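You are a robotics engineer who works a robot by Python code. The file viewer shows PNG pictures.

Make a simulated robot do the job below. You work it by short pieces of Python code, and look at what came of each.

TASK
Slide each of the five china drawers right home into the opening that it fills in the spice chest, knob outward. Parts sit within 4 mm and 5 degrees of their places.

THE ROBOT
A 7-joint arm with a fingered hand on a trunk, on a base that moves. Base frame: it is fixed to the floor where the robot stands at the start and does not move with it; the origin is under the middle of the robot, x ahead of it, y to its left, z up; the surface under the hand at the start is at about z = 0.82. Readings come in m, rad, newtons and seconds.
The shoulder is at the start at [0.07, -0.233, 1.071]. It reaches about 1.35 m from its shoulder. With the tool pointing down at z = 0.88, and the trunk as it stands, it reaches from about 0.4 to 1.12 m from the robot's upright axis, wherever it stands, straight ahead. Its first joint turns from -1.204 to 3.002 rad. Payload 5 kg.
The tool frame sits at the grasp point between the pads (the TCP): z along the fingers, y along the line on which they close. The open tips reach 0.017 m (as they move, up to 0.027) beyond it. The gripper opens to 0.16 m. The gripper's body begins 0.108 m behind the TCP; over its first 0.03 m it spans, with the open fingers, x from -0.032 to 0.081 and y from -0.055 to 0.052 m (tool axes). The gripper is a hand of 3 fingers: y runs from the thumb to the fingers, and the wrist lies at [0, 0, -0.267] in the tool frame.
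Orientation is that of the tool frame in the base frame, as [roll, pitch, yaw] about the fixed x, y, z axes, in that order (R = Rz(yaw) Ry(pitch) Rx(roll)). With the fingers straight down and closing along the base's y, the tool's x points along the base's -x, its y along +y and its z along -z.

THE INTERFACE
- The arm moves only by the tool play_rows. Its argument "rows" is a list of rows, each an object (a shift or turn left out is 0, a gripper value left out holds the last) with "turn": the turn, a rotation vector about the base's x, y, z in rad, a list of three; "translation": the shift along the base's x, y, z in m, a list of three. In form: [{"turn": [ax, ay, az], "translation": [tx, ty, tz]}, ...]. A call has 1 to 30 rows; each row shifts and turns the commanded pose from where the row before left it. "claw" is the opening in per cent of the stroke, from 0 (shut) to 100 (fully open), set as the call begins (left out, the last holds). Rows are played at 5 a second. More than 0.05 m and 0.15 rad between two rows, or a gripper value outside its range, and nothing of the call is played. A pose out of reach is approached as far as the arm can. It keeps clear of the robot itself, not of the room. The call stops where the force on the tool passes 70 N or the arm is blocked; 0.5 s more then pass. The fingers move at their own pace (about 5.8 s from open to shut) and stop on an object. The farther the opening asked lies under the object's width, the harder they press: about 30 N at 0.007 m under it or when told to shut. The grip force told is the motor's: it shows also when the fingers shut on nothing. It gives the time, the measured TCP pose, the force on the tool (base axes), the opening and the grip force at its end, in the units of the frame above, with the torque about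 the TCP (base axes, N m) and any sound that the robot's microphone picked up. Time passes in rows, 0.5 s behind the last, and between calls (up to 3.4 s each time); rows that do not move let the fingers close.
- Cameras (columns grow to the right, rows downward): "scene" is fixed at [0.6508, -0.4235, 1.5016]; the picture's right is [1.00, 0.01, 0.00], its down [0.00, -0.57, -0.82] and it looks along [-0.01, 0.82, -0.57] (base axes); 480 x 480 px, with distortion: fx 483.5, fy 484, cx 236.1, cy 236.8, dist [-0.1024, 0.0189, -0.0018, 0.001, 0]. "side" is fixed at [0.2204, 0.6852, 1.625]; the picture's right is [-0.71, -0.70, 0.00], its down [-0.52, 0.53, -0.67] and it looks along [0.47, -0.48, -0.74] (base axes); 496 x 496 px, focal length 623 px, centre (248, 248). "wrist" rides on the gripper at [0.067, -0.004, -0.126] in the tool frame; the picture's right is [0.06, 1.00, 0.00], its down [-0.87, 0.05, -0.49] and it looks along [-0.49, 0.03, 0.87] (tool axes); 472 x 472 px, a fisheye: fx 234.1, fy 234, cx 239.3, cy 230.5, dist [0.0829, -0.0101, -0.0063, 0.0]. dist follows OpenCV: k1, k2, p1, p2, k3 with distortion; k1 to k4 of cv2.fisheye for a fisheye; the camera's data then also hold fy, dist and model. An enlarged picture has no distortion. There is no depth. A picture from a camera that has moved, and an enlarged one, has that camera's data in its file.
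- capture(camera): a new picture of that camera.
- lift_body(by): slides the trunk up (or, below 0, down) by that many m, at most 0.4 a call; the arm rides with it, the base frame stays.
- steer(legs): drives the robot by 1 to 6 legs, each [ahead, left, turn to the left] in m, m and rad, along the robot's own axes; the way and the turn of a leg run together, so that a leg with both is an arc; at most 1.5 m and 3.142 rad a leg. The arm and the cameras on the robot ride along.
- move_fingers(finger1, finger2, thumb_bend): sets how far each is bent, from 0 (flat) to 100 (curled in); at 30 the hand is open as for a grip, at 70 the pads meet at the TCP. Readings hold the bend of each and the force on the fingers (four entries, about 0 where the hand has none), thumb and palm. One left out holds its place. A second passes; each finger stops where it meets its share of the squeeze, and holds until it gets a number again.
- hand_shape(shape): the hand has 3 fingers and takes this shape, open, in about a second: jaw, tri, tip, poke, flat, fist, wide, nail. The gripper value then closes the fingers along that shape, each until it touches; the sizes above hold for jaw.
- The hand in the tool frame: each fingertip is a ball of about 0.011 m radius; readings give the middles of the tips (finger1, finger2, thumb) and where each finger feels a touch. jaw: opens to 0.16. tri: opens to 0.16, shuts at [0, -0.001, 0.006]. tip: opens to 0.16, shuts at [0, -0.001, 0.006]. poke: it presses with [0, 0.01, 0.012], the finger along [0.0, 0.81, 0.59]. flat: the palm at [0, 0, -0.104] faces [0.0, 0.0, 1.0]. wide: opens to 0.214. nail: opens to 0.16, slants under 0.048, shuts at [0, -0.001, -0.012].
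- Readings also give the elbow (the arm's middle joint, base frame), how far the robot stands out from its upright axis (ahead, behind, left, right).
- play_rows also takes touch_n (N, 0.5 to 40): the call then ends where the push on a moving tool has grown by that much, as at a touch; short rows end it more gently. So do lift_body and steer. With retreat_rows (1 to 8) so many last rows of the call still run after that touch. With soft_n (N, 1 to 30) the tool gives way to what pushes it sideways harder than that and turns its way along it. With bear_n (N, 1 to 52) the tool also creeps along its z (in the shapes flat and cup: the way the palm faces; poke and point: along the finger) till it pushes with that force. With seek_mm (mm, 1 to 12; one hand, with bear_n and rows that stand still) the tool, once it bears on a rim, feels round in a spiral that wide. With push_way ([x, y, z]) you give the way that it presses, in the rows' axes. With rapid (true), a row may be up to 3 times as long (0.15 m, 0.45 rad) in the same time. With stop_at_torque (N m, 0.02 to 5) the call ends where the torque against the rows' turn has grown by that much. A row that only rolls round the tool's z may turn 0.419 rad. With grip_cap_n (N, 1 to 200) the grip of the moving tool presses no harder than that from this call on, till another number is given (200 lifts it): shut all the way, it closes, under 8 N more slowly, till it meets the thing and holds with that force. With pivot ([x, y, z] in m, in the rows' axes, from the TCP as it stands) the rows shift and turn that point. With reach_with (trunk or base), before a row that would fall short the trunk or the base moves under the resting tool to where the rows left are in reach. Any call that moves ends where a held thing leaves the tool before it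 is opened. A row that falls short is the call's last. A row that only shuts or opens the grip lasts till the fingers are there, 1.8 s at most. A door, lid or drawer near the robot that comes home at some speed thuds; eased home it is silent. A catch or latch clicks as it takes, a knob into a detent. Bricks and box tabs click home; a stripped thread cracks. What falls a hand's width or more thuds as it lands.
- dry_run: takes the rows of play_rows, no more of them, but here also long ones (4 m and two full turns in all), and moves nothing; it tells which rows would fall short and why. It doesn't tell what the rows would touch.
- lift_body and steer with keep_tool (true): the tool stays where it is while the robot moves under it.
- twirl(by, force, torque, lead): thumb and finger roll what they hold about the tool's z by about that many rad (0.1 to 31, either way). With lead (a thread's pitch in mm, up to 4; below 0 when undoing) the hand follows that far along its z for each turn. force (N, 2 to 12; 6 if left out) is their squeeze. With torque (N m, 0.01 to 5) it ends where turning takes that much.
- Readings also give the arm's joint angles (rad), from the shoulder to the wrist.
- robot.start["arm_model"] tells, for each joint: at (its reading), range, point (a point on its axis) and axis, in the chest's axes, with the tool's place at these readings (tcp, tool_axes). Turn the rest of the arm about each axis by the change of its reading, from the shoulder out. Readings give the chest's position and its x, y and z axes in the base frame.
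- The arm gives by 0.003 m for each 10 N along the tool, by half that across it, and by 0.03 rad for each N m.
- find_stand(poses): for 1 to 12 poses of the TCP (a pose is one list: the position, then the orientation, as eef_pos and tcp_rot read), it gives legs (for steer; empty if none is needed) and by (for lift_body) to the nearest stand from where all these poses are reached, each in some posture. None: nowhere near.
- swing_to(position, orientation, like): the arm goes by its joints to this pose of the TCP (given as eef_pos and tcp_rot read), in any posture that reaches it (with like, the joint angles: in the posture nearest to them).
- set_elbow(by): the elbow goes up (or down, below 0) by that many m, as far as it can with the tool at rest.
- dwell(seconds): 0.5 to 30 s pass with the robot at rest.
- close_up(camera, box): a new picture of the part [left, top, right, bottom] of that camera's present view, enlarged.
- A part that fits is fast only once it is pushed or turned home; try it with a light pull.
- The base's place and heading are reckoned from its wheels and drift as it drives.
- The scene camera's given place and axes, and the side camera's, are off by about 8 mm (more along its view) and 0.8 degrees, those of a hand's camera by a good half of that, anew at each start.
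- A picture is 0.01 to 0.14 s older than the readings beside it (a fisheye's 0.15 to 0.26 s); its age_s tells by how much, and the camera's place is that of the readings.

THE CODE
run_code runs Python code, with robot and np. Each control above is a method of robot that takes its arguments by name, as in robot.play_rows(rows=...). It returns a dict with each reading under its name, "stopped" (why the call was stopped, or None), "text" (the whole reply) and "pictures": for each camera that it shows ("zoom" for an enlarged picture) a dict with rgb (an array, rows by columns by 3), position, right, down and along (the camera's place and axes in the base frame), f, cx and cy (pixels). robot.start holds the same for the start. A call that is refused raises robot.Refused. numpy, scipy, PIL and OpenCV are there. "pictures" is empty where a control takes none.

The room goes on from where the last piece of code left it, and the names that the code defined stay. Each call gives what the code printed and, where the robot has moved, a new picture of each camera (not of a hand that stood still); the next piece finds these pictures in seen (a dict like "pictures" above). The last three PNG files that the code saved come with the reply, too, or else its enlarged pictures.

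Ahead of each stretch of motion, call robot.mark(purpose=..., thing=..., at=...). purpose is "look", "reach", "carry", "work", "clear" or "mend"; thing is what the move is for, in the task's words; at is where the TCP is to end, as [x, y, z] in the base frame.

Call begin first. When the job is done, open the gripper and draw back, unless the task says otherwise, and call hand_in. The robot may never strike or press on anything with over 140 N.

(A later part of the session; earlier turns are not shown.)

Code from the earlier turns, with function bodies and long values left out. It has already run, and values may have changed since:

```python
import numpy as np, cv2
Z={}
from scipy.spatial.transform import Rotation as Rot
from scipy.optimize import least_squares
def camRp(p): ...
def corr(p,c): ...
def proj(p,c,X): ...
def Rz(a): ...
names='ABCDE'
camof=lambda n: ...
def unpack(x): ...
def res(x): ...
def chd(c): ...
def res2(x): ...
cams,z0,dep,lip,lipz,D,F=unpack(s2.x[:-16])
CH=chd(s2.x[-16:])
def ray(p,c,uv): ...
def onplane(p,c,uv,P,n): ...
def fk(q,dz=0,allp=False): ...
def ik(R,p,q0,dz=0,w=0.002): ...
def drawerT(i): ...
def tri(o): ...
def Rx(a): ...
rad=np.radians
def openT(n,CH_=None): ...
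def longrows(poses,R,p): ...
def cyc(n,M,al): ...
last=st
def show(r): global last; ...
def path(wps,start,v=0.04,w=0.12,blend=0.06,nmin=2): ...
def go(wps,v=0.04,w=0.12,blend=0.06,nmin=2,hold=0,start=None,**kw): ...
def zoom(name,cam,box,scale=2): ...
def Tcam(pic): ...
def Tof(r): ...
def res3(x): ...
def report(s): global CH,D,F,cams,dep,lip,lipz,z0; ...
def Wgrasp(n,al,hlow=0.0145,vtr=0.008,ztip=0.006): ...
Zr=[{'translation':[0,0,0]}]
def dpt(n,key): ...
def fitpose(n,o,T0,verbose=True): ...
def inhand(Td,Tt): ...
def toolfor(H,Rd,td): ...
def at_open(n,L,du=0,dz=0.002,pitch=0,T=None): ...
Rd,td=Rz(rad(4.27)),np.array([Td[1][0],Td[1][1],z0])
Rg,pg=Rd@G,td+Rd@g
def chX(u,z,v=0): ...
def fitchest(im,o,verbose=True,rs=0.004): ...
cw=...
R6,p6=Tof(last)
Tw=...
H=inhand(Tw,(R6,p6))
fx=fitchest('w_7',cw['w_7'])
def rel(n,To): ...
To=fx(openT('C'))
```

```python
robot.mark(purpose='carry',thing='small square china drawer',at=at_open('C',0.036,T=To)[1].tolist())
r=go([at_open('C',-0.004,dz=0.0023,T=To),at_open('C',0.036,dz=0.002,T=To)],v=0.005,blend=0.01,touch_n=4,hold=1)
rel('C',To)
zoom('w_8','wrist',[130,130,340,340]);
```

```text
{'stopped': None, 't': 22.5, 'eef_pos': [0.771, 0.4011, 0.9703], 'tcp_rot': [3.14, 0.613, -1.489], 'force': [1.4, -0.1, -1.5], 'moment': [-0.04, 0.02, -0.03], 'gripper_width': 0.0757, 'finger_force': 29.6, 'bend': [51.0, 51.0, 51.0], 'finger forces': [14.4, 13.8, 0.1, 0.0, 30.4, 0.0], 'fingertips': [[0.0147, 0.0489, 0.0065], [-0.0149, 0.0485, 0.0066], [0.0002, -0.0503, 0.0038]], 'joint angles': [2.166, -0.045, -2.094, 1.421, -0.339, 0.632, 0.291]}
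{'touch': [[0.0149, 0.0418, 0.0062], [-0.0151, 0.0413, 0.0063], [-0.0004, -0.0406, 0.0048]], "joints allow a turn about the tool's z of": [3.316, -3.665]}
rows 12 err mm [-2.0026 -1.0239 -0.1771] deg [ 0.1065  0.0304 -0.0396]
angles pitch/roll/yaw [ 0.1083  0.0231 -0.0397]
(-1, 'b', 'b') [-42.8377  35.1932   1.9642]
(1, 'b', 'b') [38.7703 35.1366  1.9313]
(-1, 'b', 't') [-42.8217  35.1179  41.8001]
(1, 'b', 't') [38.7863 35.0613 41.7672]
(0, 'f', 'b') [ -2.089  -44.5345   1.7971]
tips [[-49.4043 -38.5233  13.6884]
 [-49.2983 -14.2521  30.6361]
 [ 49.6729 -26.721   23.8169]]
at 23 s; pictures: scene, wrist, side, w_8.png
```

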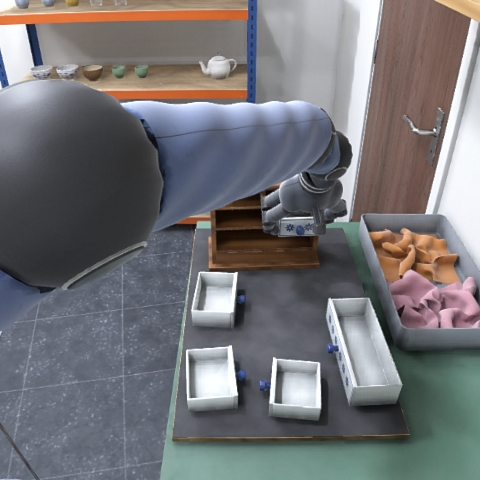

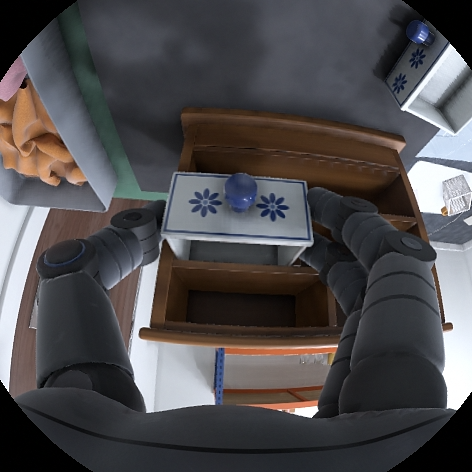

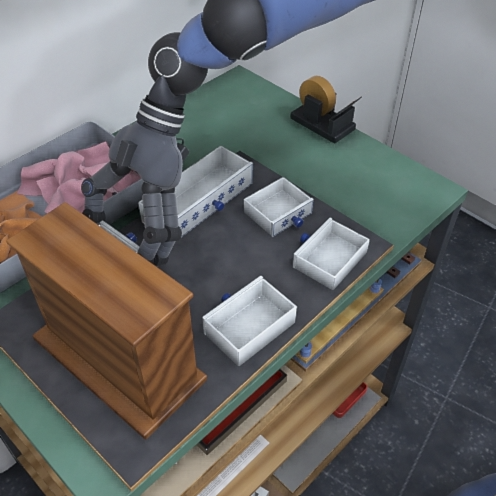

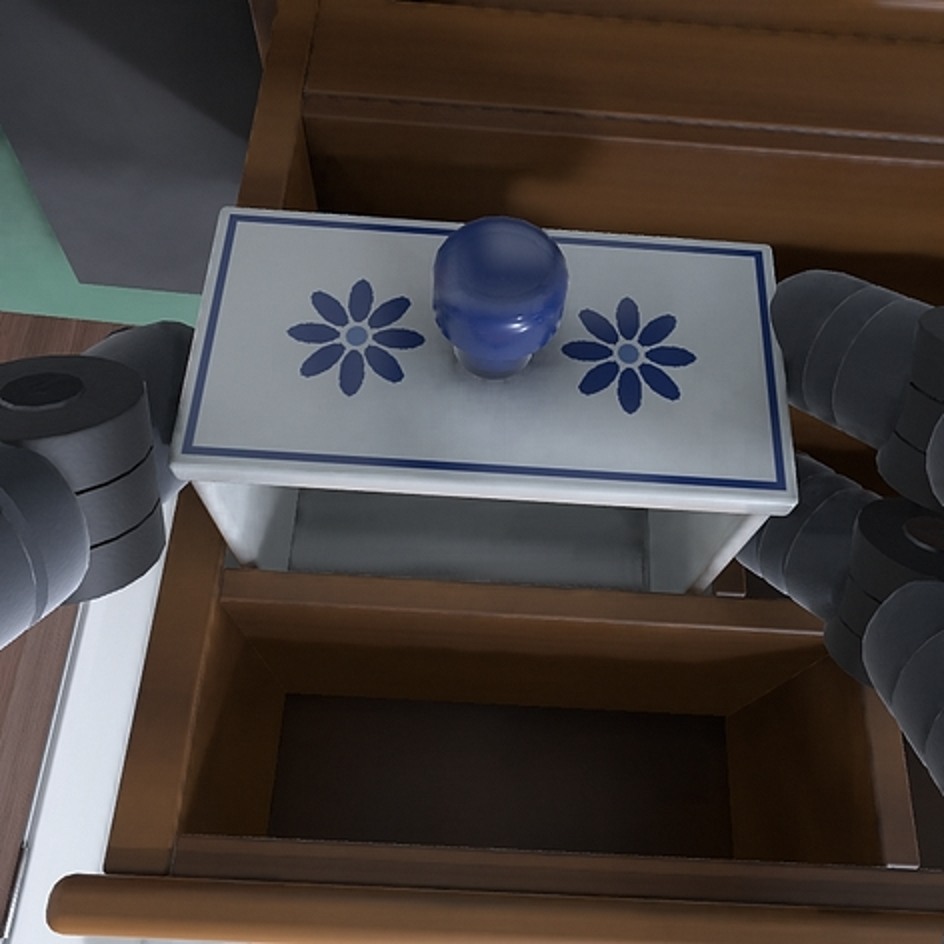

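```python
cw['w_8']=[('W','z4',223,568),('W','z5',220,598),('m2','z4',716,594),('m1','z4',746,596),('t2','z6',885,866),('t1','z6',920,868),('W','z6',179,834),('W','z1',302,113)]
fx=fitchest('w_8',cw['w_8']); To=fx(openT('C')); rel('C',To)
robot.mark(purpose='work',thing='small square china drawer',at=(To[1]+To[0]@[0.055,-0.045,0.015]).tolist())
r=show(robot.play_rows(rows=Zr,claw=58))
zoom('w_9','wrist',[130,110,340,320]);
```

```text
w_8 rms 1.33 d mm [-2.1571 -2.6051 -0.2363] deg [-0.2416 -0.0949 -0.1944]
angles pitch/roll/yaw [0.3486 0.0408 0.0957]
(-1, 'b', 'b') [-41.6441  36.7217   3.0089]
(1, 'b', 'b') [39.9639 36.8582  2.9512]
(-1, 'b', 't') [-41.6155  36.4793  42.8441]
(1, 'b', 't') [39.9924 36.6158 42.7865]
(0, 'f', 'b') [ -0.7071 -42.9081   2.495 ]
tips [[-48.0328 -37.0587  14.4256]
 [-47.9789 -12.8586  31.4751]
 [ 51.0194 -25.0647  24.5738]]
{'stopped': None, 't': 23.7, 'eef_pos': [0.7706, 0.4014, 0.9704], 'tcp_rot': [3.141, 0.615, -1.487], 'force': [0.6, -0.7, -0.4], 'moment': [-0.03, 0.0, 0.0], 'gripper_width': 0.0921, 'finger_force': 0.1, 'bend': [47.0, 47.0, 47.0], 'finger forces': [0.1, 0.0, 0.0, 0.0, 0.0, 0.0], 'fingertips': [[0.0153, 0.0569, 0.0065], [-0.0146, 0.0562, 0.0066], [0.0001, -0.0585, 0.0049]], 'joint angles': [2.164, -0.045, -2.093, 1.421, -0.337, 0.632, 0.29]}
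{'mean force': [1.02, -0.15, -0.87], "joints allow a turn about the tool's z of": [3.316, -3.665]}
at 24 s; pictures: scene, wrist, side, w_9.png
```

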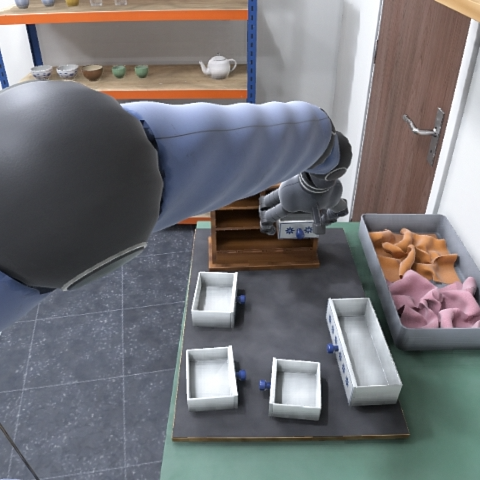

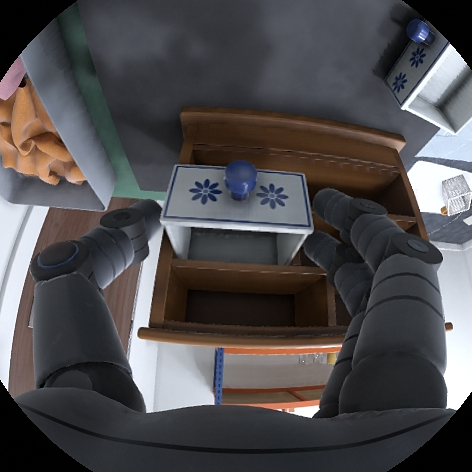

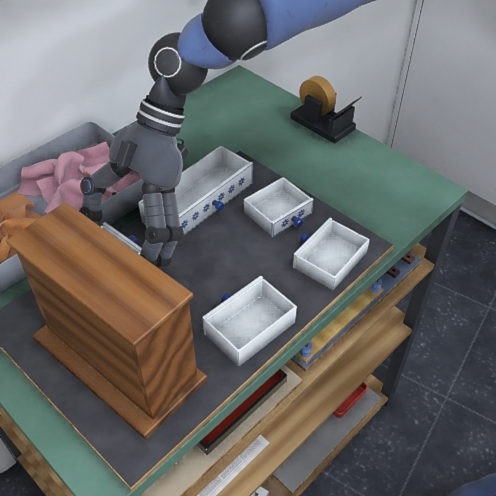

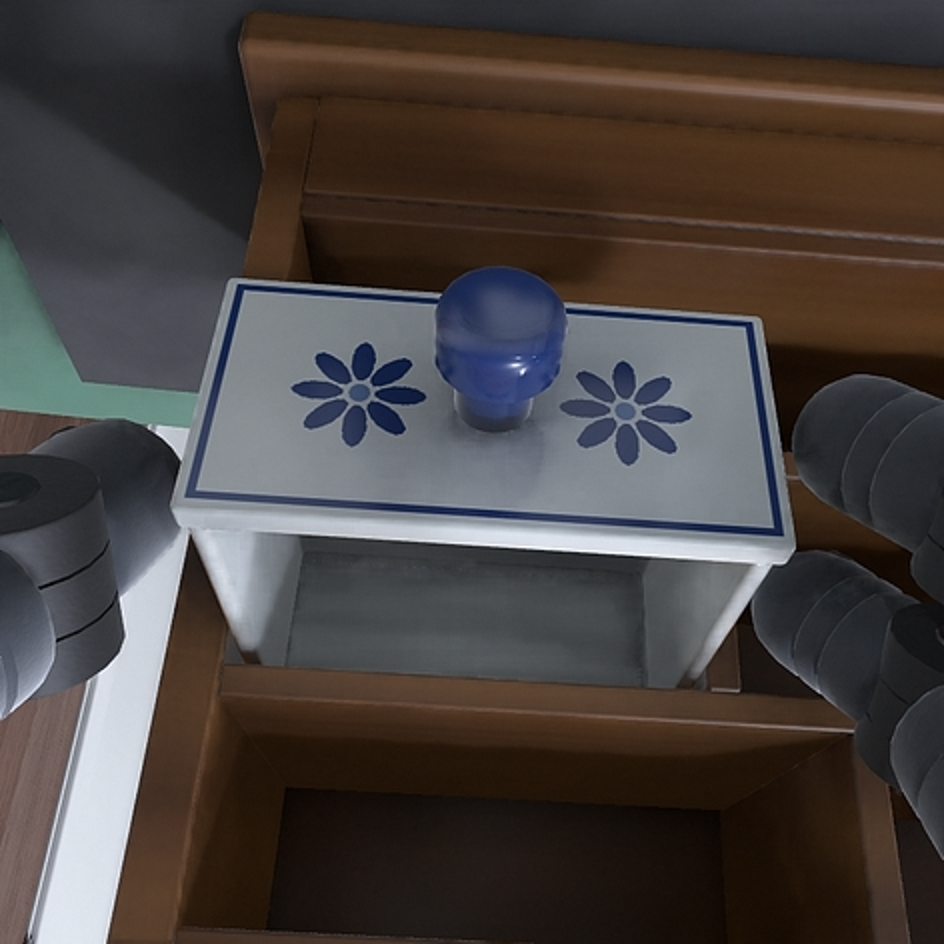

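```python
R9,p9=Tof(last)
cw['w_9']=[('W','z4',223,664),('W','z5',220,693),('m2','z4',711,690),('m1','z4',741,692),('W','z6',180,927),('W','z1',302,214),('W','zp',320,98),('W+w','zp',279,98)]
fx=fitchest('w_9',cw['w_9']); To=fx(openT('C'))
Td=fitpose('C',{'w_9':{(1,'f','b'):(229,277),(-1,'f','b'):(762,316),(-1,'f','t'):(796,546),(1,'f','t'):(171,506)}},(R9@H[0],p9+R9@H[1]))
def knob(n): return np.array([0,-0.0197,(D[names.index(n),4]+lipz)/2])
print('knob',To[0].T@(Td[0]@knob('C')+Td[1]-To[1]))
TB=fx(openT('B'))
for uv in [(285,788),(721,810)]:
    print(TB[0].T@(onplane(Z['w_9'],cams[2],np.array(uv)/2,TB[1],TB[0][:,2])-TB[1]))
```

```text
w_9 rms 1.59 d mm [-0.9975 -2.2956  0.7721] deg [-0.084  -0.1741 -0.1228]
rms 0.19 d(u,v,z) mm [ 0.7341 -0.1082 -6.2602] deg [ 4.723   0.0347 -0.1106]
knob [-0.0004 -0.0638  0.0155]
[0.0546 0.0804 0.    ]
[-0.0546  0.0798 -0.    ]
at 24 s; pictures: none, as the robot has not moved
```

```python
def push_home(n,To,kn,fi=1,Rt=None,touch=6):
    R,p=Tof(last); tip=np.array(last['fingertips'][fi]); Rt=R if Rt is None else Rt
    at=lambda x:(Rt,To[1]+To[0]@np.array(x)-Rt@tip)
    c=To[0].T@(R@tip+p-To[1]); zk=knob(n)[2]
    end=at([0,-0.0197-0.0105+0.005,zk+0.0005])
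    robot.mark(purpose='work',thing='china drawer, pushed home by its knob',at=end[1].tolist())
    go([at([c[0],kn[1]+0.002,c[2]-0.004]),at([c[0]*0.55,kn[1]-0.019,kn[2]+0.002]),at([kn[0],kn[1]-0.017,kn[2]])],v=0.025,blend=0.06)
    r=go([at([0,kn[1]-0.010,kn[2]]),at([0,kn[1]+0.008,zk]),end],v=0.005,blend=0.03,touch_n=touch)
    R,p=Tof(last); print('tip',To[0].T@(R@np.array(last['fingertips'][fi])+p-To[1]))
    return r
r=push_home('C',To,np.array([-0.0004,-0.0638,0.0155])); print(r['text'])
zoom('w_10','wrist',[190,110,400,320]);
```

```text
{'stopped': None, 't': 25.4, 'eef_pos': [0.8284, 0.3358, 0.9539], 'tcp_rot': [3.136, 0.615, -1.484], 'force': [0.5, 0.4, 0.0], 'moment': [0.01, 0.0, 0.03], 'gripper_width': 0.0925, 'finger_force': 0.0, 'bend': [47.0, 47.0, 47.0], 'finger forces': [0.1, 0.0, 0.0, 0.0, 0.1, 0.1], 'fingertips': [[0.0153, 0.0569, 0.0065], [-0.0146, 0.0562, 0.0066], [0.0001, -0.0585, 0.0049]], 'joint angles': [2.133, 0.016, -2.155, 1.375, -0.321, 0.696, 0.199]}
{"joints allow a turn about the tool's z of": [3.491, -3.491]}
rows 7 err mm [-1.4939 -0.6978 -1.4626] deg [-0.1663  0.0299 -0.0183]
{'stopped': "stopped in row 14: the force on the tool changed by as much as was asked; the commanded pose now lies on the row's line, as far along as the tool got", 't': 28.8, 'eef_pos': [0.8291, 0.3874, 0.9632], 'tcp_rot': [3.138, 0.614, -1.481], 'force': [0.9, -0.9, -0.6], 'moment': [0.02, -0.01, 0.04], 'gripper_width': 0.0924, 'finger_force': 0.0, 'bend': [47.0, 47.0, 47.0], 'finger forces': [0.1, 0.5, 0.0, 0.1, 0.0, 0.0], 'fingertips': [[0.0153, 0.0569, 0.0065], [-0.0147, 0.0555, 0.0058], [0.0001, -0.0585, 0.0049]], 'joint angles': [2.115, -0.063, -2.128, 1.279, -0.347, 0.724, 0.209]}
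{'touch': [None, [-0.0213, 0.0572, 0.02], None], "joints allow a turn about the tool's z of": [3.491, -3.665], 'stopped in row 14': "the force on the tool changed by as much as was asked; the commanded pose now lies on the row's line, as far along as the tool got"}
rows 14 err mm [ 2.731  -4.776   2.6366] deg [-0.2074  0.0782  0.4309]
tip [ 0.003  -0.0309  0.0248]
t: 28.8
eef_pos: [0.8291, 0.3874, 0.9632]
tcp_rot: [3.138, 0.614, -1.481]
force: [0.9, -0.9, -0.6]
moment: [0.02, -0.01, 0.04]
gripper_width: 0.0924
finger_force: 0.0
shape: jaw
bend: [47.0, 47.0, 47.0]
finger forces: [0.1, 0.5, 0.0, 0.1, 0.0, 0.0]
fingertips: [[0.0153, 0.0569, 0.0065], [-0.0147, 0.0555, 0.0058], [0.0001, -0.0585, 0.0049]]
touch: [-, [-0.0213, 0.0572, 0.02], -]
joint angles: [2.115, -0.063, -2.128, 1.279, -0.347, 0.724, 0.209]
elbow: [0.5575, -0.1651, 1.3459]
joints allow a turn about the tool's z of: [3.491, -3.665]
trunk travel left (down, up): [-0.462, 0.478]
robot x, y, heading: [-0.0013, 0.0021, -0.0]
stands out: [0.928, 0.28, 0.415, 0.309]
chest position: [0.0054, -0.001, 1.0715]
chest axes: [[1.0, 0.0003, -0.0051], [-0.0003, 1.0, 0.0008], [0.0051, -0.0008, 1.0]]
stopped in row 14: the force on the tool changed by as much as was asked; the commanded pose now lies on the row's line, as far along as the tool got
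at 29 s; pictures: scene, wrist, side, w_10.png
```

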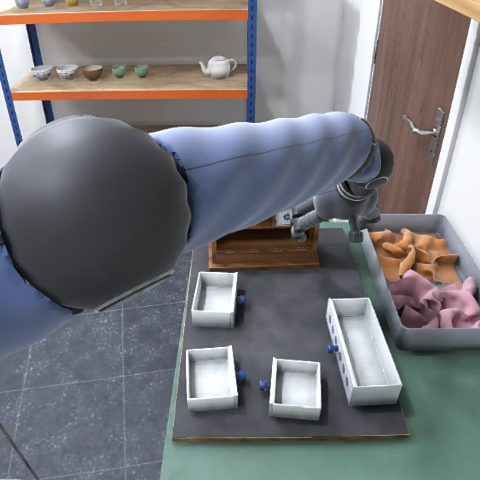

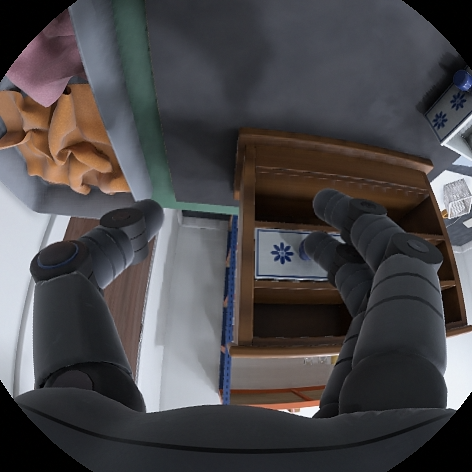

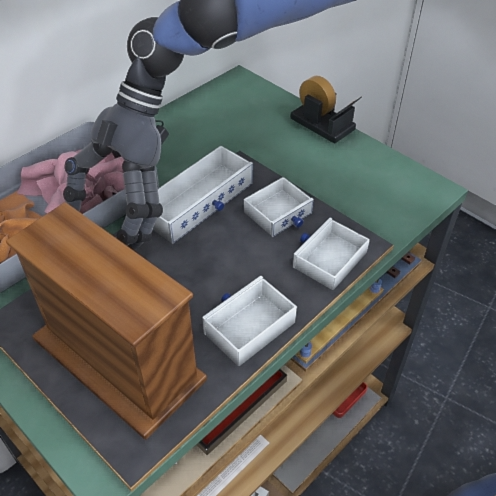

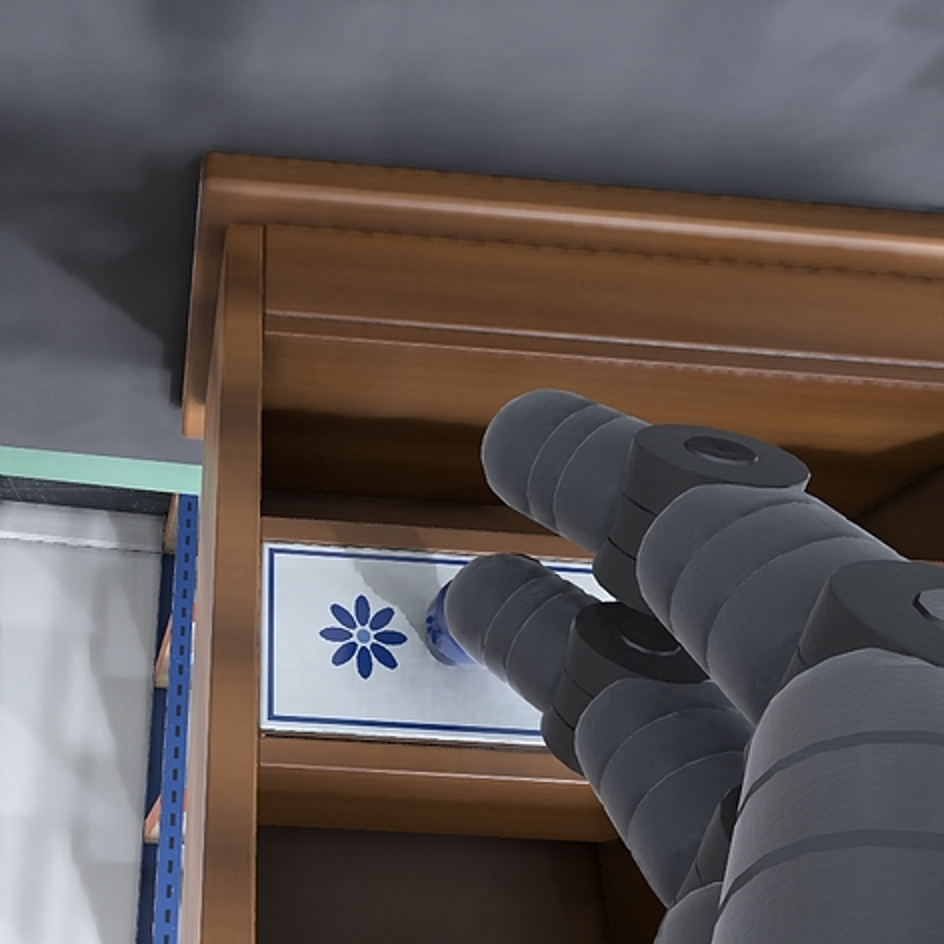

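```python
def fingerpts(tip):
    s=np.sign(tip[1]) if abs(tip[1])>1e-3 else 1; y=abs(tip[1]); x=tip[0]
    pip=[x,s*np.interp(y,[0.011,0.0615,0.091],[0.053,0.068,0.073]),np.interp(y,[0.011,0.0615,0.091],[-0.055,-0.066,-0.066])]
    dip=[x,s*np.interp(y,[0.011,0.0615,0.091],[0.031,0.068,0.087]),np.interp(y,[0.011,0.0615,0.091],[-0.019,-0.025,-0.025])]
    P=np.array([tip,dip,pip,[x,s*0.038,-0.11]]); r=np.array([0.0115,0.0145,0.017,0.016]); t=np.linspace(0,3,13)
    return np.c_[np.array([np.interp(t,range(4),P[:,k]) for k in range(3)]).T,np.interp(t,range(4),r)]
def handpts(tips):
    S=[fingerpts(np.array(t)) for t in tips]
    S.append(np.array([[0,-0.024,-0.135,0.034],[0,0.024,-0.135,0.034],[0,-0.02,-0.16,0.036],[0,0.02,-0.16,0.036],[0,0,-0.2,0.036],[0,0,-0.267,0.05],[0.074,-0.004,-0.138,0.02],[0.05,-0.004,-0.14,0.01],[-0.04,0,-0.14,0.02]]))
    return np.vstack(S)
placed={'C'}
def boxes(skip=''):
    B={}; Rc=Rz(CH['a']); tc=np.array([CH['x']-0.001,CH['y']-0.0018,0]); W=CH['W']
    B['chest']=(Rc,tc,[-0.01,0,z0],[W+0.01,0.09,1.04]); B['top']=(Rc,tc,[-0.017,-0.007,1.034],[W+0.017,0.095,1.045]); B['plinth']=(Rc,tc,[-0.019,-0.013,z0],[W+0.019,0.11,CH['zp']])
    B['board']=(np.eye(3),np.zeros(3),[0.5,-0.3,0.7],[1.2,0.65,z0]); B['bin']=(np.eye(3),np.zeros(3),[0.945,0.1,0.8],[1.25,0.6,0.93])
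    for i,n in enumerate(names):
        if n in skip: continue
        R,t=openT(n) if n in placed else drawerT(i); w,h=D[i,3:5]
        B[n]=(R,t,[-w/2,0,0],[w/2,dep,h+lipz]); B[n+'knob']=(R,t,[-0.009,-0.02,h/2-0.008],[0.009,0,h/2+0.01])
    return B
def clear(poses,S,skip='',top=4):
    out={}
    for k,(R,t,lo,hi) in boxes(skip).items():
        m=[]
        for Rt,pt in poses:
            Y=(S[:,:3]@Rt.T+pt-t)@R; d=np.linalg.norm(np.maximum(0,np.maximum(np.array(lo)-Y,Y-np.array(hi))),axis=1)-S[:,3]; m.append(d.min())
        out[k]=(round(min(m)*1000,1),int(np.argmin(m)))
    o=sorted(out.items(),key=lambda a:a[1][0])[:top]; print('clear',[(k,float(v[0]),v[1]) for k,v in o]); return o[0][1][0]
def tipsfor(wd): return [[0.015,wd/2+0.011,0.006],[-0.015,wd/2+0.011,0.006],[0,-wd/2-0.012,0.005]]
Rd,td=drawerT(0); G,g=Wgrasp('A',rad(35),hlow=0.0145); g=g+G[:,1]*0.001
Rg,pg=Rd@G,td+Rd@g; pre=pg+Rd@[0,-0.012,0.045]
R,p=Tof(last)
wps=[(R,p+To[0]@[0,-0.04,0]),(Rg,pre+[0.01,0,0.02]),(Rg,pre)]
c=clear(path(wps,(R,p))[1:],handpts(tipsfor(0.136))); clear(path([(Rg,pg)],(Rg,pre)),handpts(tipsfor(0.136)))
if c>3:
    robot.mark(purpose='reach',thing='wide middle china drawer',at=pg.tolist())
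    r=go(wps,claw=85,hold=1)
    zoom('w_11','wrist',[110,60,370,320]);
```

```text
clear [('A', 16.3, 14), ('Cknob', 19.3, 8), ('chest', 31.3, 10), ('C', 34.6, 9)]
clear [('board', 3.0, 3), ('A', 6.1, 3), ('plinth', 20.8, 3), ('chest', 31.2, 3)]
{'stopped': None, 't': 32.7, 'eef_pos': [0.6378, 0.2961, 0.9054], 'tcp_rot': [-3.133, 0.612, -0.051], 'force': [-0.8, 0.4, 0.7], 'moment': [0.0, 0.0, -0.03], 'gripper_width': 0.1355, 'finger_force': 0.2, 'bend': [36.0, 36.0, 36.0], 'finger forces': [0.0, 0.1, 0.0, 0.1, 0.0, 0.0], 'fingertips': [[0.0149, 0.0787, 0.0066], [-0.0149, 0.0779, 0.0056], [0.0001, -0.08, 0.0045]], 'joint angles': [2.239, -0.244, -2.417, 1.367, 0.042, 1.367, -0.73]}
{"joints allow a turn about the tool's z of": [4.887, -2.618]}
rows 17 err mm [-2.655   0.1388 -1.0033] deg [ 0.3803  0.0777 -0.3093]
at 33 s; pictures: scene, wrist, side, w_11.png
```

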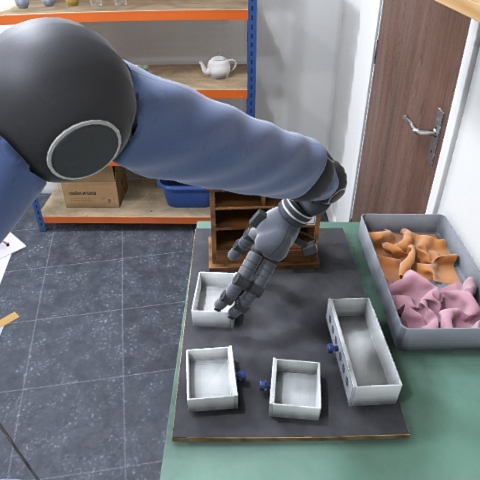

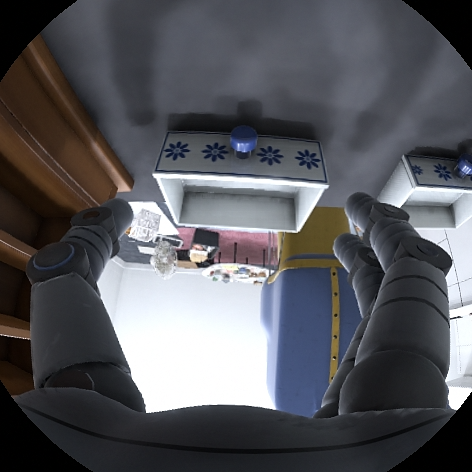

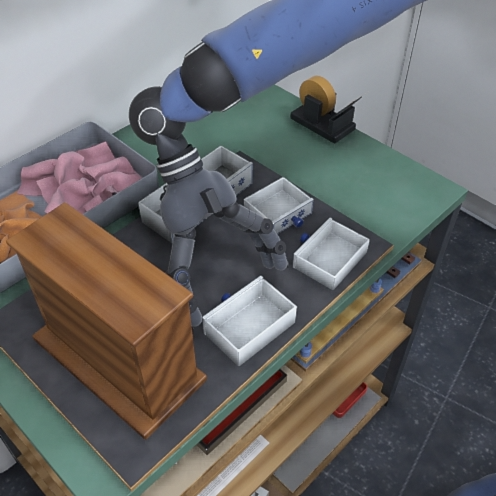

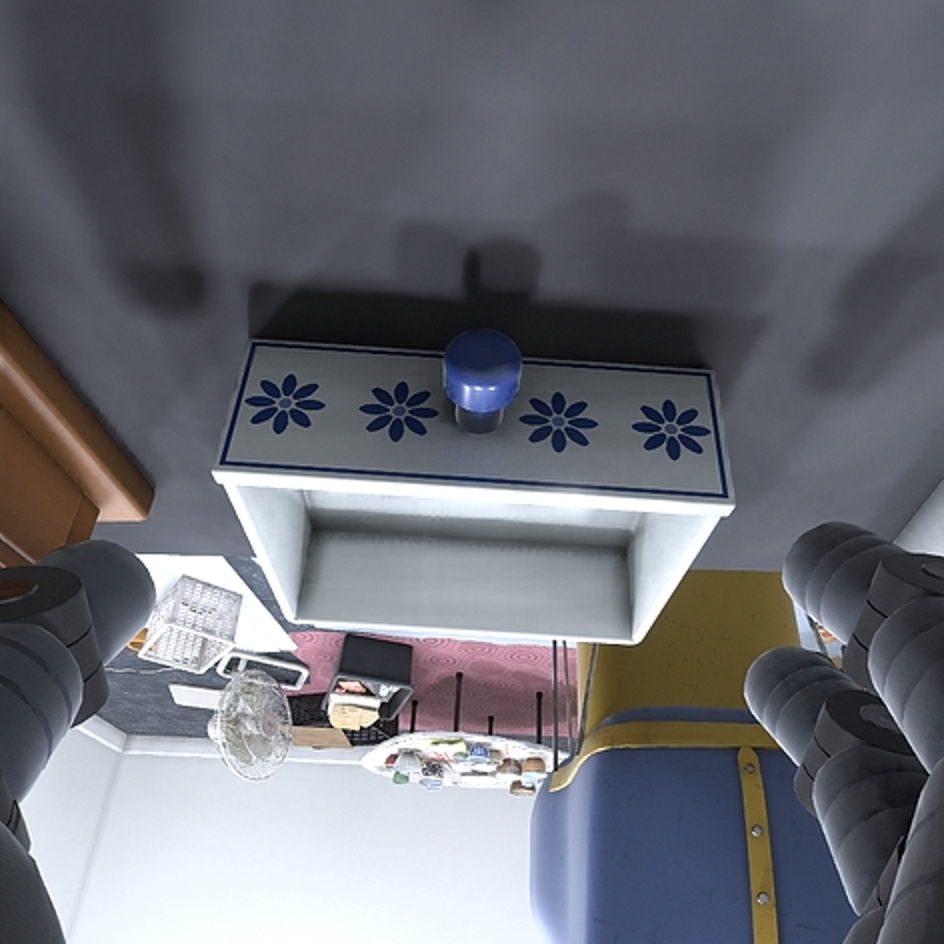

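```python
def flat(T):
    return Rz(Rot.from_matrix(T[0]).as_euler('xyz')[2]),T[1]
Ta=fitpose('A',{'w_11':{(1,'f','b'):(250,339),(-1,'f','b'):(714,369),(-1,'f','t'):(736,503),(1,'f','t'):(213,469),(1,'b','t'):(287,623),(-1,'b','t'):(639,645)}},drawerT(0))
Rd,td=flat(Ta); assert np.linalg.norm(td-drawerT(0)[1])<0.005
Rg,pg=Rd@G,td+Rd@g
robot.mark(purpose='reach',thing='wide middle china drawer',at=pg.tolist())
r=go([(Rg,pg)],v=0.02)
if np.linalg.norm(r['force'])<3:
    r=show(robot.play_rows(rows=Zr*2,claw=64))
    zoom('w_12','wrist',[120,110,360,350]);
```

```text
rms 1.07 d(u,v,z) mm [-2.8826  0.2971 -0.4511] deg [ 0.4767 -0.2617 -0.3194]
{'stopped': None, 't': 33.9, 'eef_pos': [0.6273, 0.293, 0.8623], 'tcp_rot': [3.142, 0.615, -0.059], 'force': [-0.9, 0.6, -0.9], 'moment': [0.03, 0.01, 0.02], 'gripper_width': 0.1355, 'finger_force': 0.0, 'bend': [36.0, 36.0, 36.0], 'finger forces': [0.0, 0.1, 0.1, 0.0, 0.0, 0.0], 'fingertips': [[0.0149, 0.0787, 0.0066], [-0.0149, 0.0779, 0.0056], [0.0001, -0.08, 0.0045]], 'joint angles': [2.201, -0.253, -2.41, 1.396, -0.065, 1.311, -0.82]}
{"joints allow a turn about the tool's z of": [4.712, -2.443]}
rows 5 err mm [2.5135 0.8541 0.8486] deg [-0.1528  0.1356 -0.1448]
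{'stopped': None, 't': 35.1, 'eef_pos': [0.627, 0.2931, 0.8623], 'tcp_rot': [3.139, 0.612, -0.055], 'force': [0.5, 0.1, 0.4], 'moment': [0.0, -0.01, 0.11], 'gripper_width': 0.1111, 'finger_force': 30.3, 'bend': [43.0, 43.0, 41.0], 'finger forces': [14.5, 14.5, 0.0, 0.1, 29.0, 0.0], 'fingertips': [[0.0151, 0.0634, 0.0059], [-0.0149, 0.0638, 0.0063], [-0.0005, -0.0712, 0.0054]], 'joint angles': [2.204, -0.255, -2.412, 1.396, -0.063, 1.309, -0.822]}
{'mean force': [-0.02, -0.03, -0.28], 'touch': [[0.0147, 0.0578, 0.0055], [-0.0152, 0.0568, 0.0056], [-0.0006, -0.0617, 0.0038]], "joints allow a turn about the tool's z of": [4.712, -2.443]}
at 35 s; pictures: scene, wrist, side, w_12.png
```

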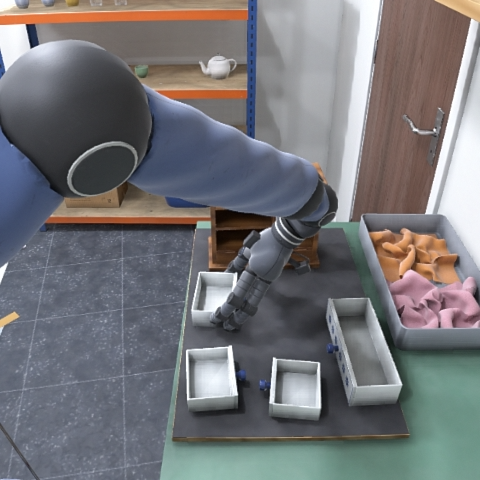

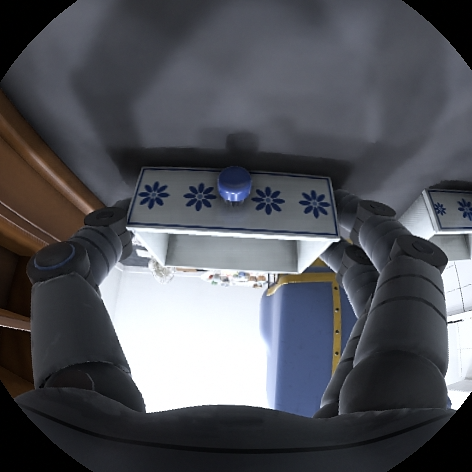

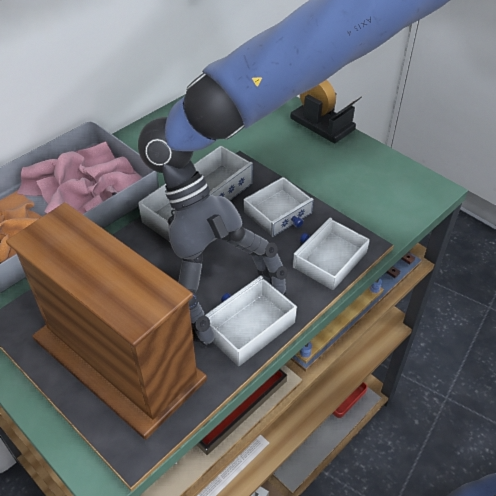

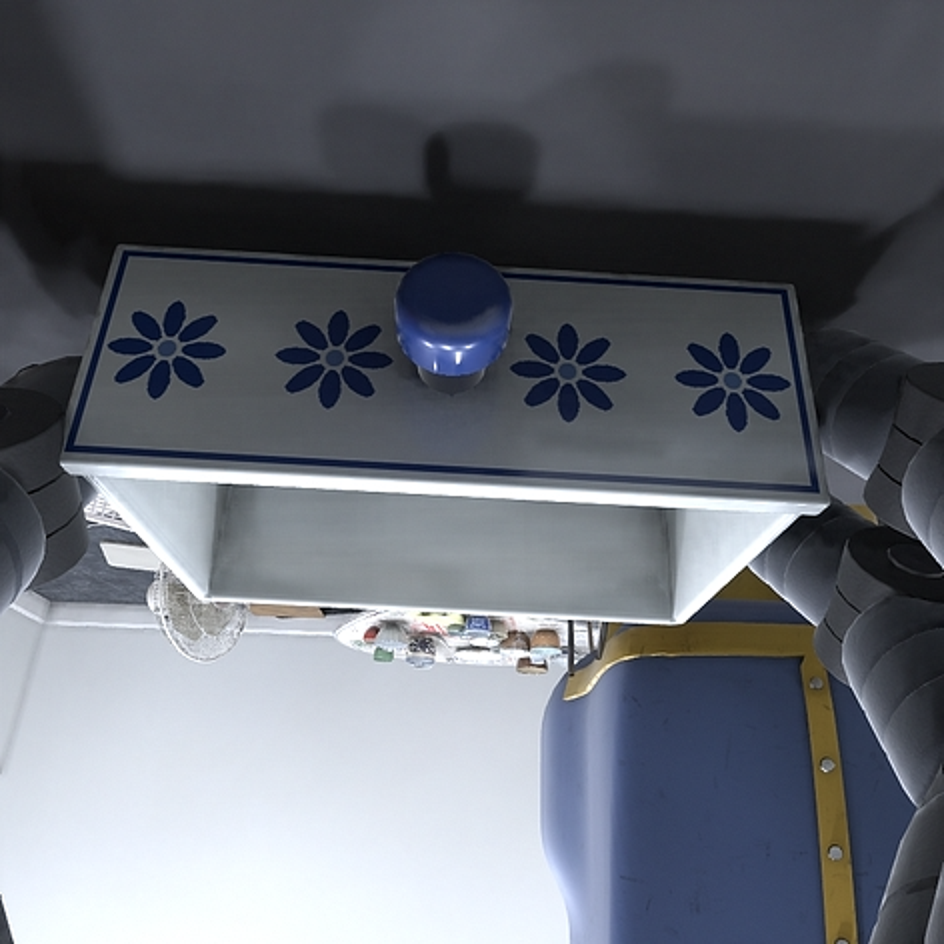

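```python
def drawerpts(n):
    i=names.index(n); w,h=D[i,3:5]
    P=np.array([[u,v,z] for u in np.linspace(-w/2,w/2,9) for v in np.linspace(0,dep,4) for z in (0,h)])
    return np.c_[P@H[0].T+H[1],np.zeros(len(P))]
CH0=dict(CH)
for k in ['z1','z2','z3','z4','z5','z6','zp']: CH[k]+=0.0004
CH['x']-=0.0012; CH['y']-=0.0019
Ta=fitpose('A',{'w_12':{(1,'f','b'):(118,243),(-1,'f','b'):(793,283),(-1,'f','t'):(831,501),(1,'f','t'):(60,459),(1,'b','t'):(198,599),(-1,'b','t'):(682,624)}},(Rd,td))
R,p=Tof(last); H=inhand(Ta,(R,p)); print((np.array(last['fingertips'])-H[1])@H[0])
wps=[(R,p+[0,0,0.05]),at_open('A',-0.04),at_open('A',-0.007)]
c=clear(path(wps,(R,p),0.022,0.11,0.05),np.vstack([handpts(last['fingertips']),drawerpts('A')]),skip='A')
robot.mark(purpose='carry',thing='wide middle china drawer',at=at_open('A',0.035)[1].tolist())
r=go(wps,v=0.022,w=0.11,blend=0.05,hold=1)
zoom('w_13','wrist',[120,110,360,350]);
```

```text
rms 1.82 d(u,v,z) mm [ 0.4552 -1.6701 -0.0914] deg [ 0.1251 -0.3223 -0.4203]
[[-0.0645  0.0075  0.0152]
 [-0.0649  0.0323  0.0321]
 [ 0.0701  0.0208  0.0234]]
clear [('chest', 5.3, 18), ('board', 6.3, 0), ('C', 11.0, 18), ('plinth', 31.8, 0)]
{'stopped': None, 't': 39.3, 'eef_pos': [0.6637, 0.3506, 0.9728], 'tcp_rot': [3.13, 0.607, -1.498], 'force': [0.6, 0.6, -1.9], 'moment': [-0.05, 0.01, 0.02], 'gripper_width': 0.1108, 'finger_force': 30.4, 'bend': [43.0, 43.0, 41.0], 'finger forces': [15.7, 15.7, 0.0, 0.1, 31.2, 0.0], 'fingertips': [[0.0151, 0.0634, 0.0059], [-0.0151, 0.0655, 0.006], [-0.0002, -0.0701, 0.0045]], 'joint angles': [2.197, 0.096, -1.977, 1.735, -0.442, 0.464, 0.337]}
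{'touch': [[0.0154, 0.0564, 0.0058], [-0.0146, 0.0563, 0.0058], [0.0004, -0.0618, 0.0041]], "joints allow a turn about the tool's z of": [2.967, -3.665]}
rows 20 err mm [ 0.3265 -0.7636  0.8037] deg [-0.1633  0.062   0.1079]
at 39 s; pictures: scene, wrist, side, w_13.png
```

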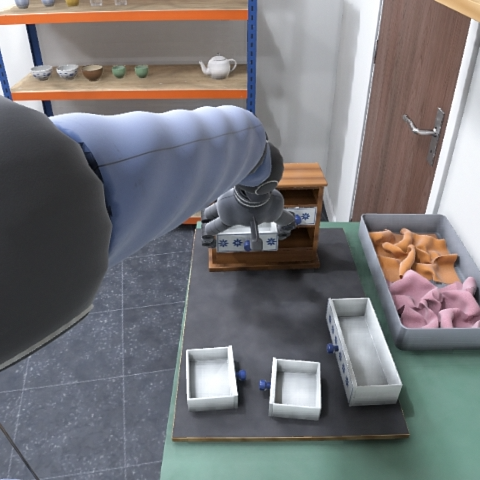

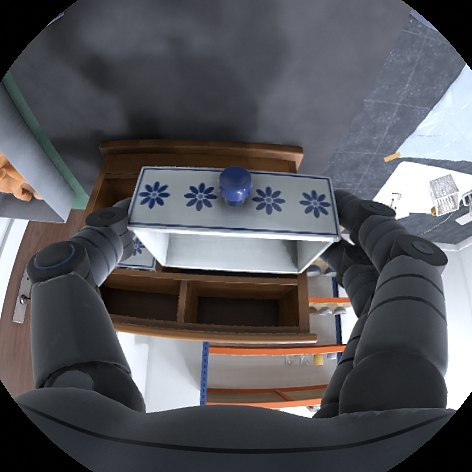

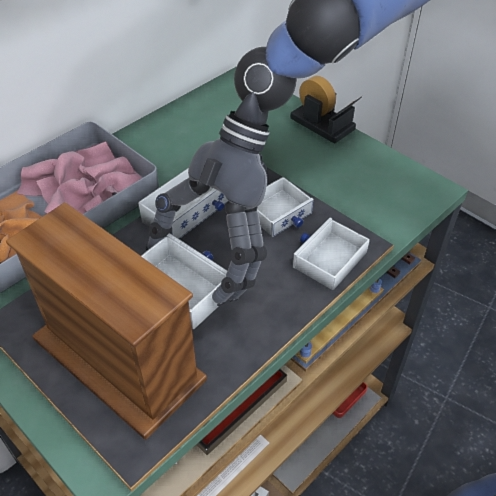

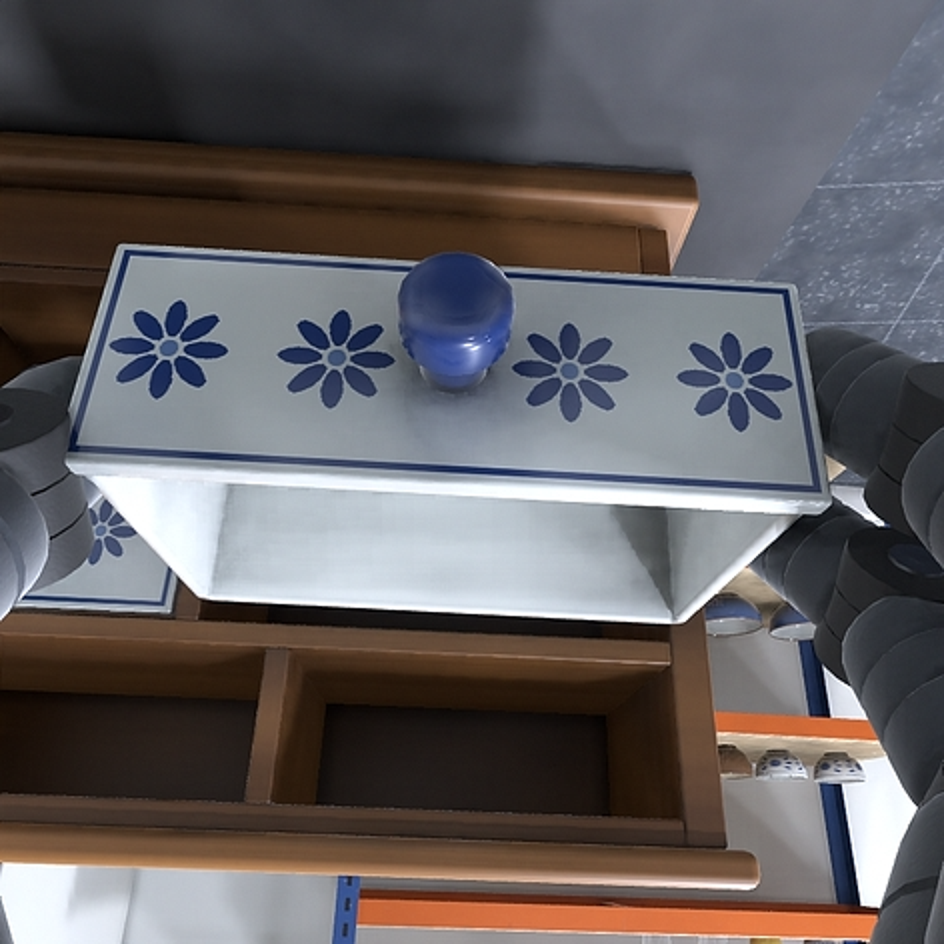

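```python
R,p=Tof(last)
Ta=fitpose('A',{'w_13':{(1,'f','b'):(119,243),(-1,'f','b'):(796,283),(-1,'f','t'):(832,501),(1,'f','t'):(64,459),(1,'b','t'):(200,599),(-1,'b','t'):(683,624)}},(R@H[0],p+R@H[1])); H=inhand(Ta,(R,p))
cw['w_13']=[('m2','z4',174,619),('m1','z4',196,620),('0','z4',669,642),('0','z5',671,666),('t2','z5',265,647),('t1','z5',289,648),('t2','z6',244,802),('t1','z6',270,803),('0','z6',683,819),('0','zp',637,227),('-w','zp',666,230)]
fx=fitchest('w_13',cw['w_13']); To=fx(openT('A')); rel('A',To)
```

```text
rms 2.19 d(u,v,z) mm [-0.3728  0.0655 -0.0534] deg [-0.0801 -0.007  -0.009 ]
w_13 rms 0.63 d mm [1.3759 2.9283 0.3785] deg [-0.0946 -0.1069 -0.0126]
angles pitch/roll/yaw [-0.1367  0.1659  0.1118]
(-1, 'b', 'b') [-60.974  -10.6838   2.2371]
(1, 'b', 'b') [ 57.237  -10.4535   1.8944]
(-1, 'b', 't') [-60.8594 -10.5892  41.8371]
(1, 'b', 't') [ 57.3516 -10.3589  41.4944]
(0, 'f', 'b') [ -1.7127 -90.2679   2.2557]
tips [[-65.806  -82.9325  17.7311]
 [-67.895  -58.1121  34.9371]
 [ 67.7065 -70.1318  26.0285]]
at 39 s; pictures: none, as the robot has not moved
```

```python
def insert(n,L,To,claw):
    robot.mark(purpose='carry',thing='china drawer, into its opening',at=at_open(n,L,T=To)[1].tolist())
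    r=go([at_open(n,-0.004,dz=0.002,T=To),at_open(n,L,dz=0.0015,T=To)],v=0.005,blend=0.01,touch_n=4)
    rel(n,To)
    if r['stopped'] is None and claw:
        r=show(robot.play_rows(rows=Zr,claw=claw))
    return r
r=insert('A',0.034,To,81)
zoom('w_14','wrist',[120,110,360,350]);
```

```text
{'stopped': "stopped in row 11: the force on the tool changed by as much as was asked; the commanded pose now lies on the row's line, as far along as the tool got", 't': 42.0, 'eef_pos': [0.6616, 0.392, 0.9725], 'tcp_rot': [3.13, 0.615, -1.503], 'force': [-2.8, 0.9, -2.5], 'moment': [-0.07, -0.03, 0.1], 'gripper_width': 0.1108, 'finger_force': 30.0, 'bend': [43.0, 43.0, 42.0], 'finger forces': [16.8, 17.1, 0.0, 0.0, 30.8, 0.0], 'fingertips': [[0.015, 0.0648, 0.0052], [-0.0151, 0.0655, 0.006], [-0.0002, -0.0701, 0.0045]], 'joint angles': [2.178, 0.037, -1.953, 1.676, -0.449, 0.459, 0.356]}
{'touch': [[0.0155, 0.0564, 0.0059], [-0.0145, 0.057, 0.0056], [0.0002, -0.0612, 0.0037]], "joints allow a turn about the tool's z of": [2.967, -3.142], 'stopped in row 11': "the force on the tool changed by as much as was asked; the commanded pose now lies on the row's line, as far along as the tool got"}
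rows 11 err mm [-1.038  -3.1061 -0.48  ] deg [ 0.3557  0.2165 -0.0255]
angles pitch/roll/yaw [ 0.3698  0.1913 -0.0258]
(-1, 'b', 'b') [-60.4227  31.1808   1.6188]
(1, 'b', 'b') [57.7884 31.1289  1.224 ]
(-1, 'b', 't') [-60.2905  30.9252  41.2181]
(1, 'b', 't') [57.9205 30.8733 40.8232]
(0, 'f', 'b') [ -1.3539 -48.543    0.9071]
tips [[-66.8128 -41.5216  17.1221]
 [-67.444  -16.5178  33.9016]
 [ 68.1243 -28.7854  24.8249]]
at 42 s; pictures: scene, wrist, side, w_14.png
```

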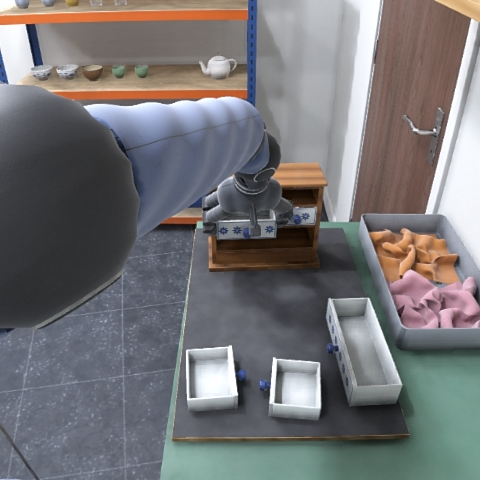

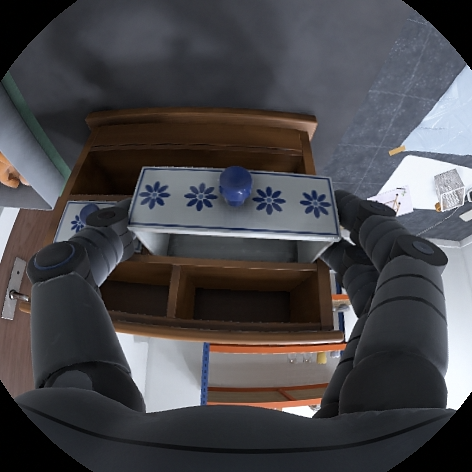

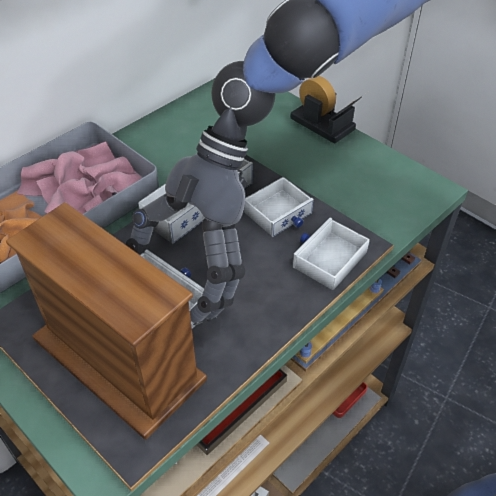

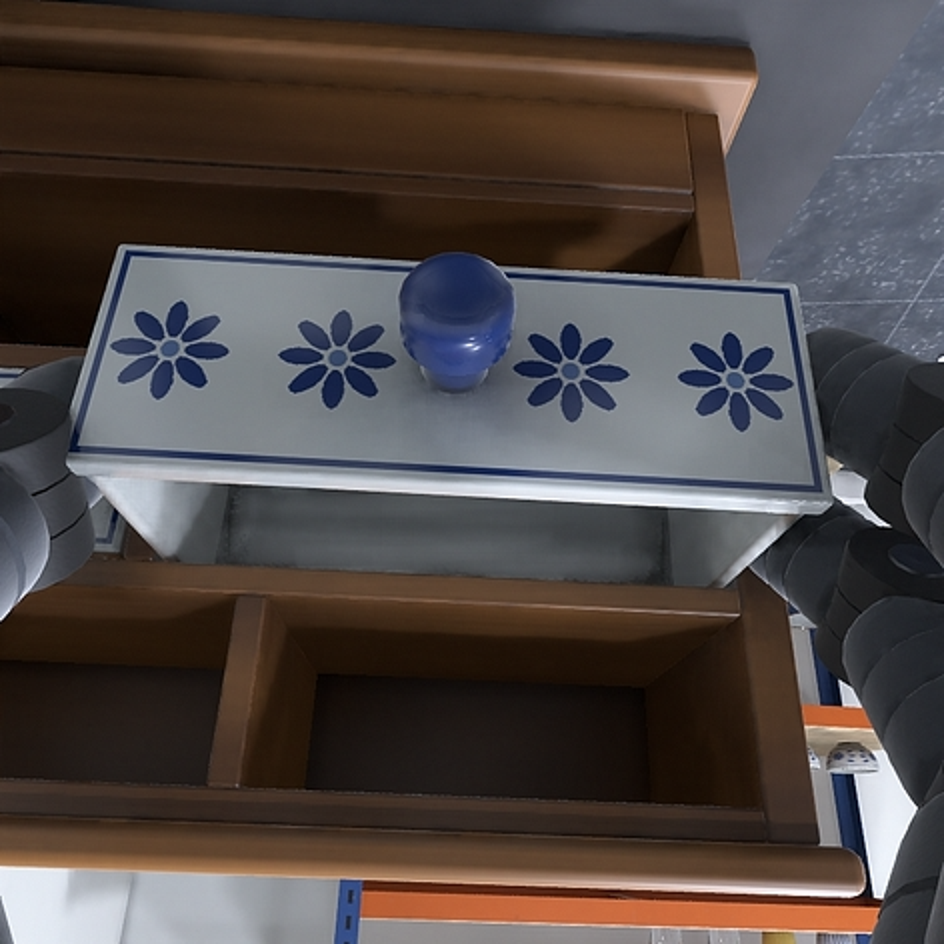

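```python
cw['w_14']=[('m2','z4',124,559),('0','z4',738,589),('0','z5',740,616),('t2','z5',237,595),('t1','z5',266,597),('t2','z6',206,785),('t1','z6',239,787),('0','z6',764,812),('0','zp',685,111),('-w','zp',718,114),('0','z1',696,211)]
fx=fitchest('w_14',cw['w_14']); To=fx(openT('A')); rel('A',To)
robot.mark(purpose='work',thing='wide middle china drawer',at=(To[1]+To[0]@[0.075,-0.045,0.015]).tolist())
r=show(robot.play_rows(rows=Zr,claw=81))
zoom('w_15','wrist',[120,110,360,350]);
```

```text
w_14 rms 1.03 d mm [-0.0865 -0.0558 -0.8085] deg [-0.2456  0.0234  0.1909]
angles pitch/roll/yaw [ 0.5116  0.0505 -0.2289]
(-1, 'b', 'b') [-58.5683  34.2494   2.7628]
(1, 'b', 'b') [59.6424 33.7776  2.6566]
(-1, 'b', 't') [-58.5341  33.8957  42.3615]
(1, 'b', 't') [59.6766 33.4239 42.2553]
(0, 'f', 'b') [  0.2183 -45.6822   1.9982]
tips [[-65.2548 -38.4677  18.0705]
 [-65.8382 -13.5033  34.9103]
 [ 69.7074 -26.2311  26.1345]]
{'stopped': None, 't': 43.3, 'eef_pos': [0.6624, 0.3922, 0.972], 'tcp_rot': [3.129, 0.618, -1.509], 'force': [0.0, 0.1, -0.1], 'moment': [0.04, 0.04, 0.01], 'gripper_width': 0.1288, 'finger_force': 0.1, 'bend': [38.0, 37.0, 38.0], 'finger forces': [0.0, 0.0, 0.1, 0.0, 0.1, 0.0], 'fingertips': [[0.0149, 0.0747, 0.0069], [-0.0151, 0.076, 0.0055], [-0.0003, -0.0768, 0.0047]], 'joint angles': [2.178, 0.037, -1.953, 1.677, -0.45, 0.454, 0.358]}
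{'mean force': [-0.88, -0.13, -0.82], "joints allow a turn about the tool's z of": [2.967, -3.142]}
at 43 s; pictures: scene, wrist, side, w_15.png
```

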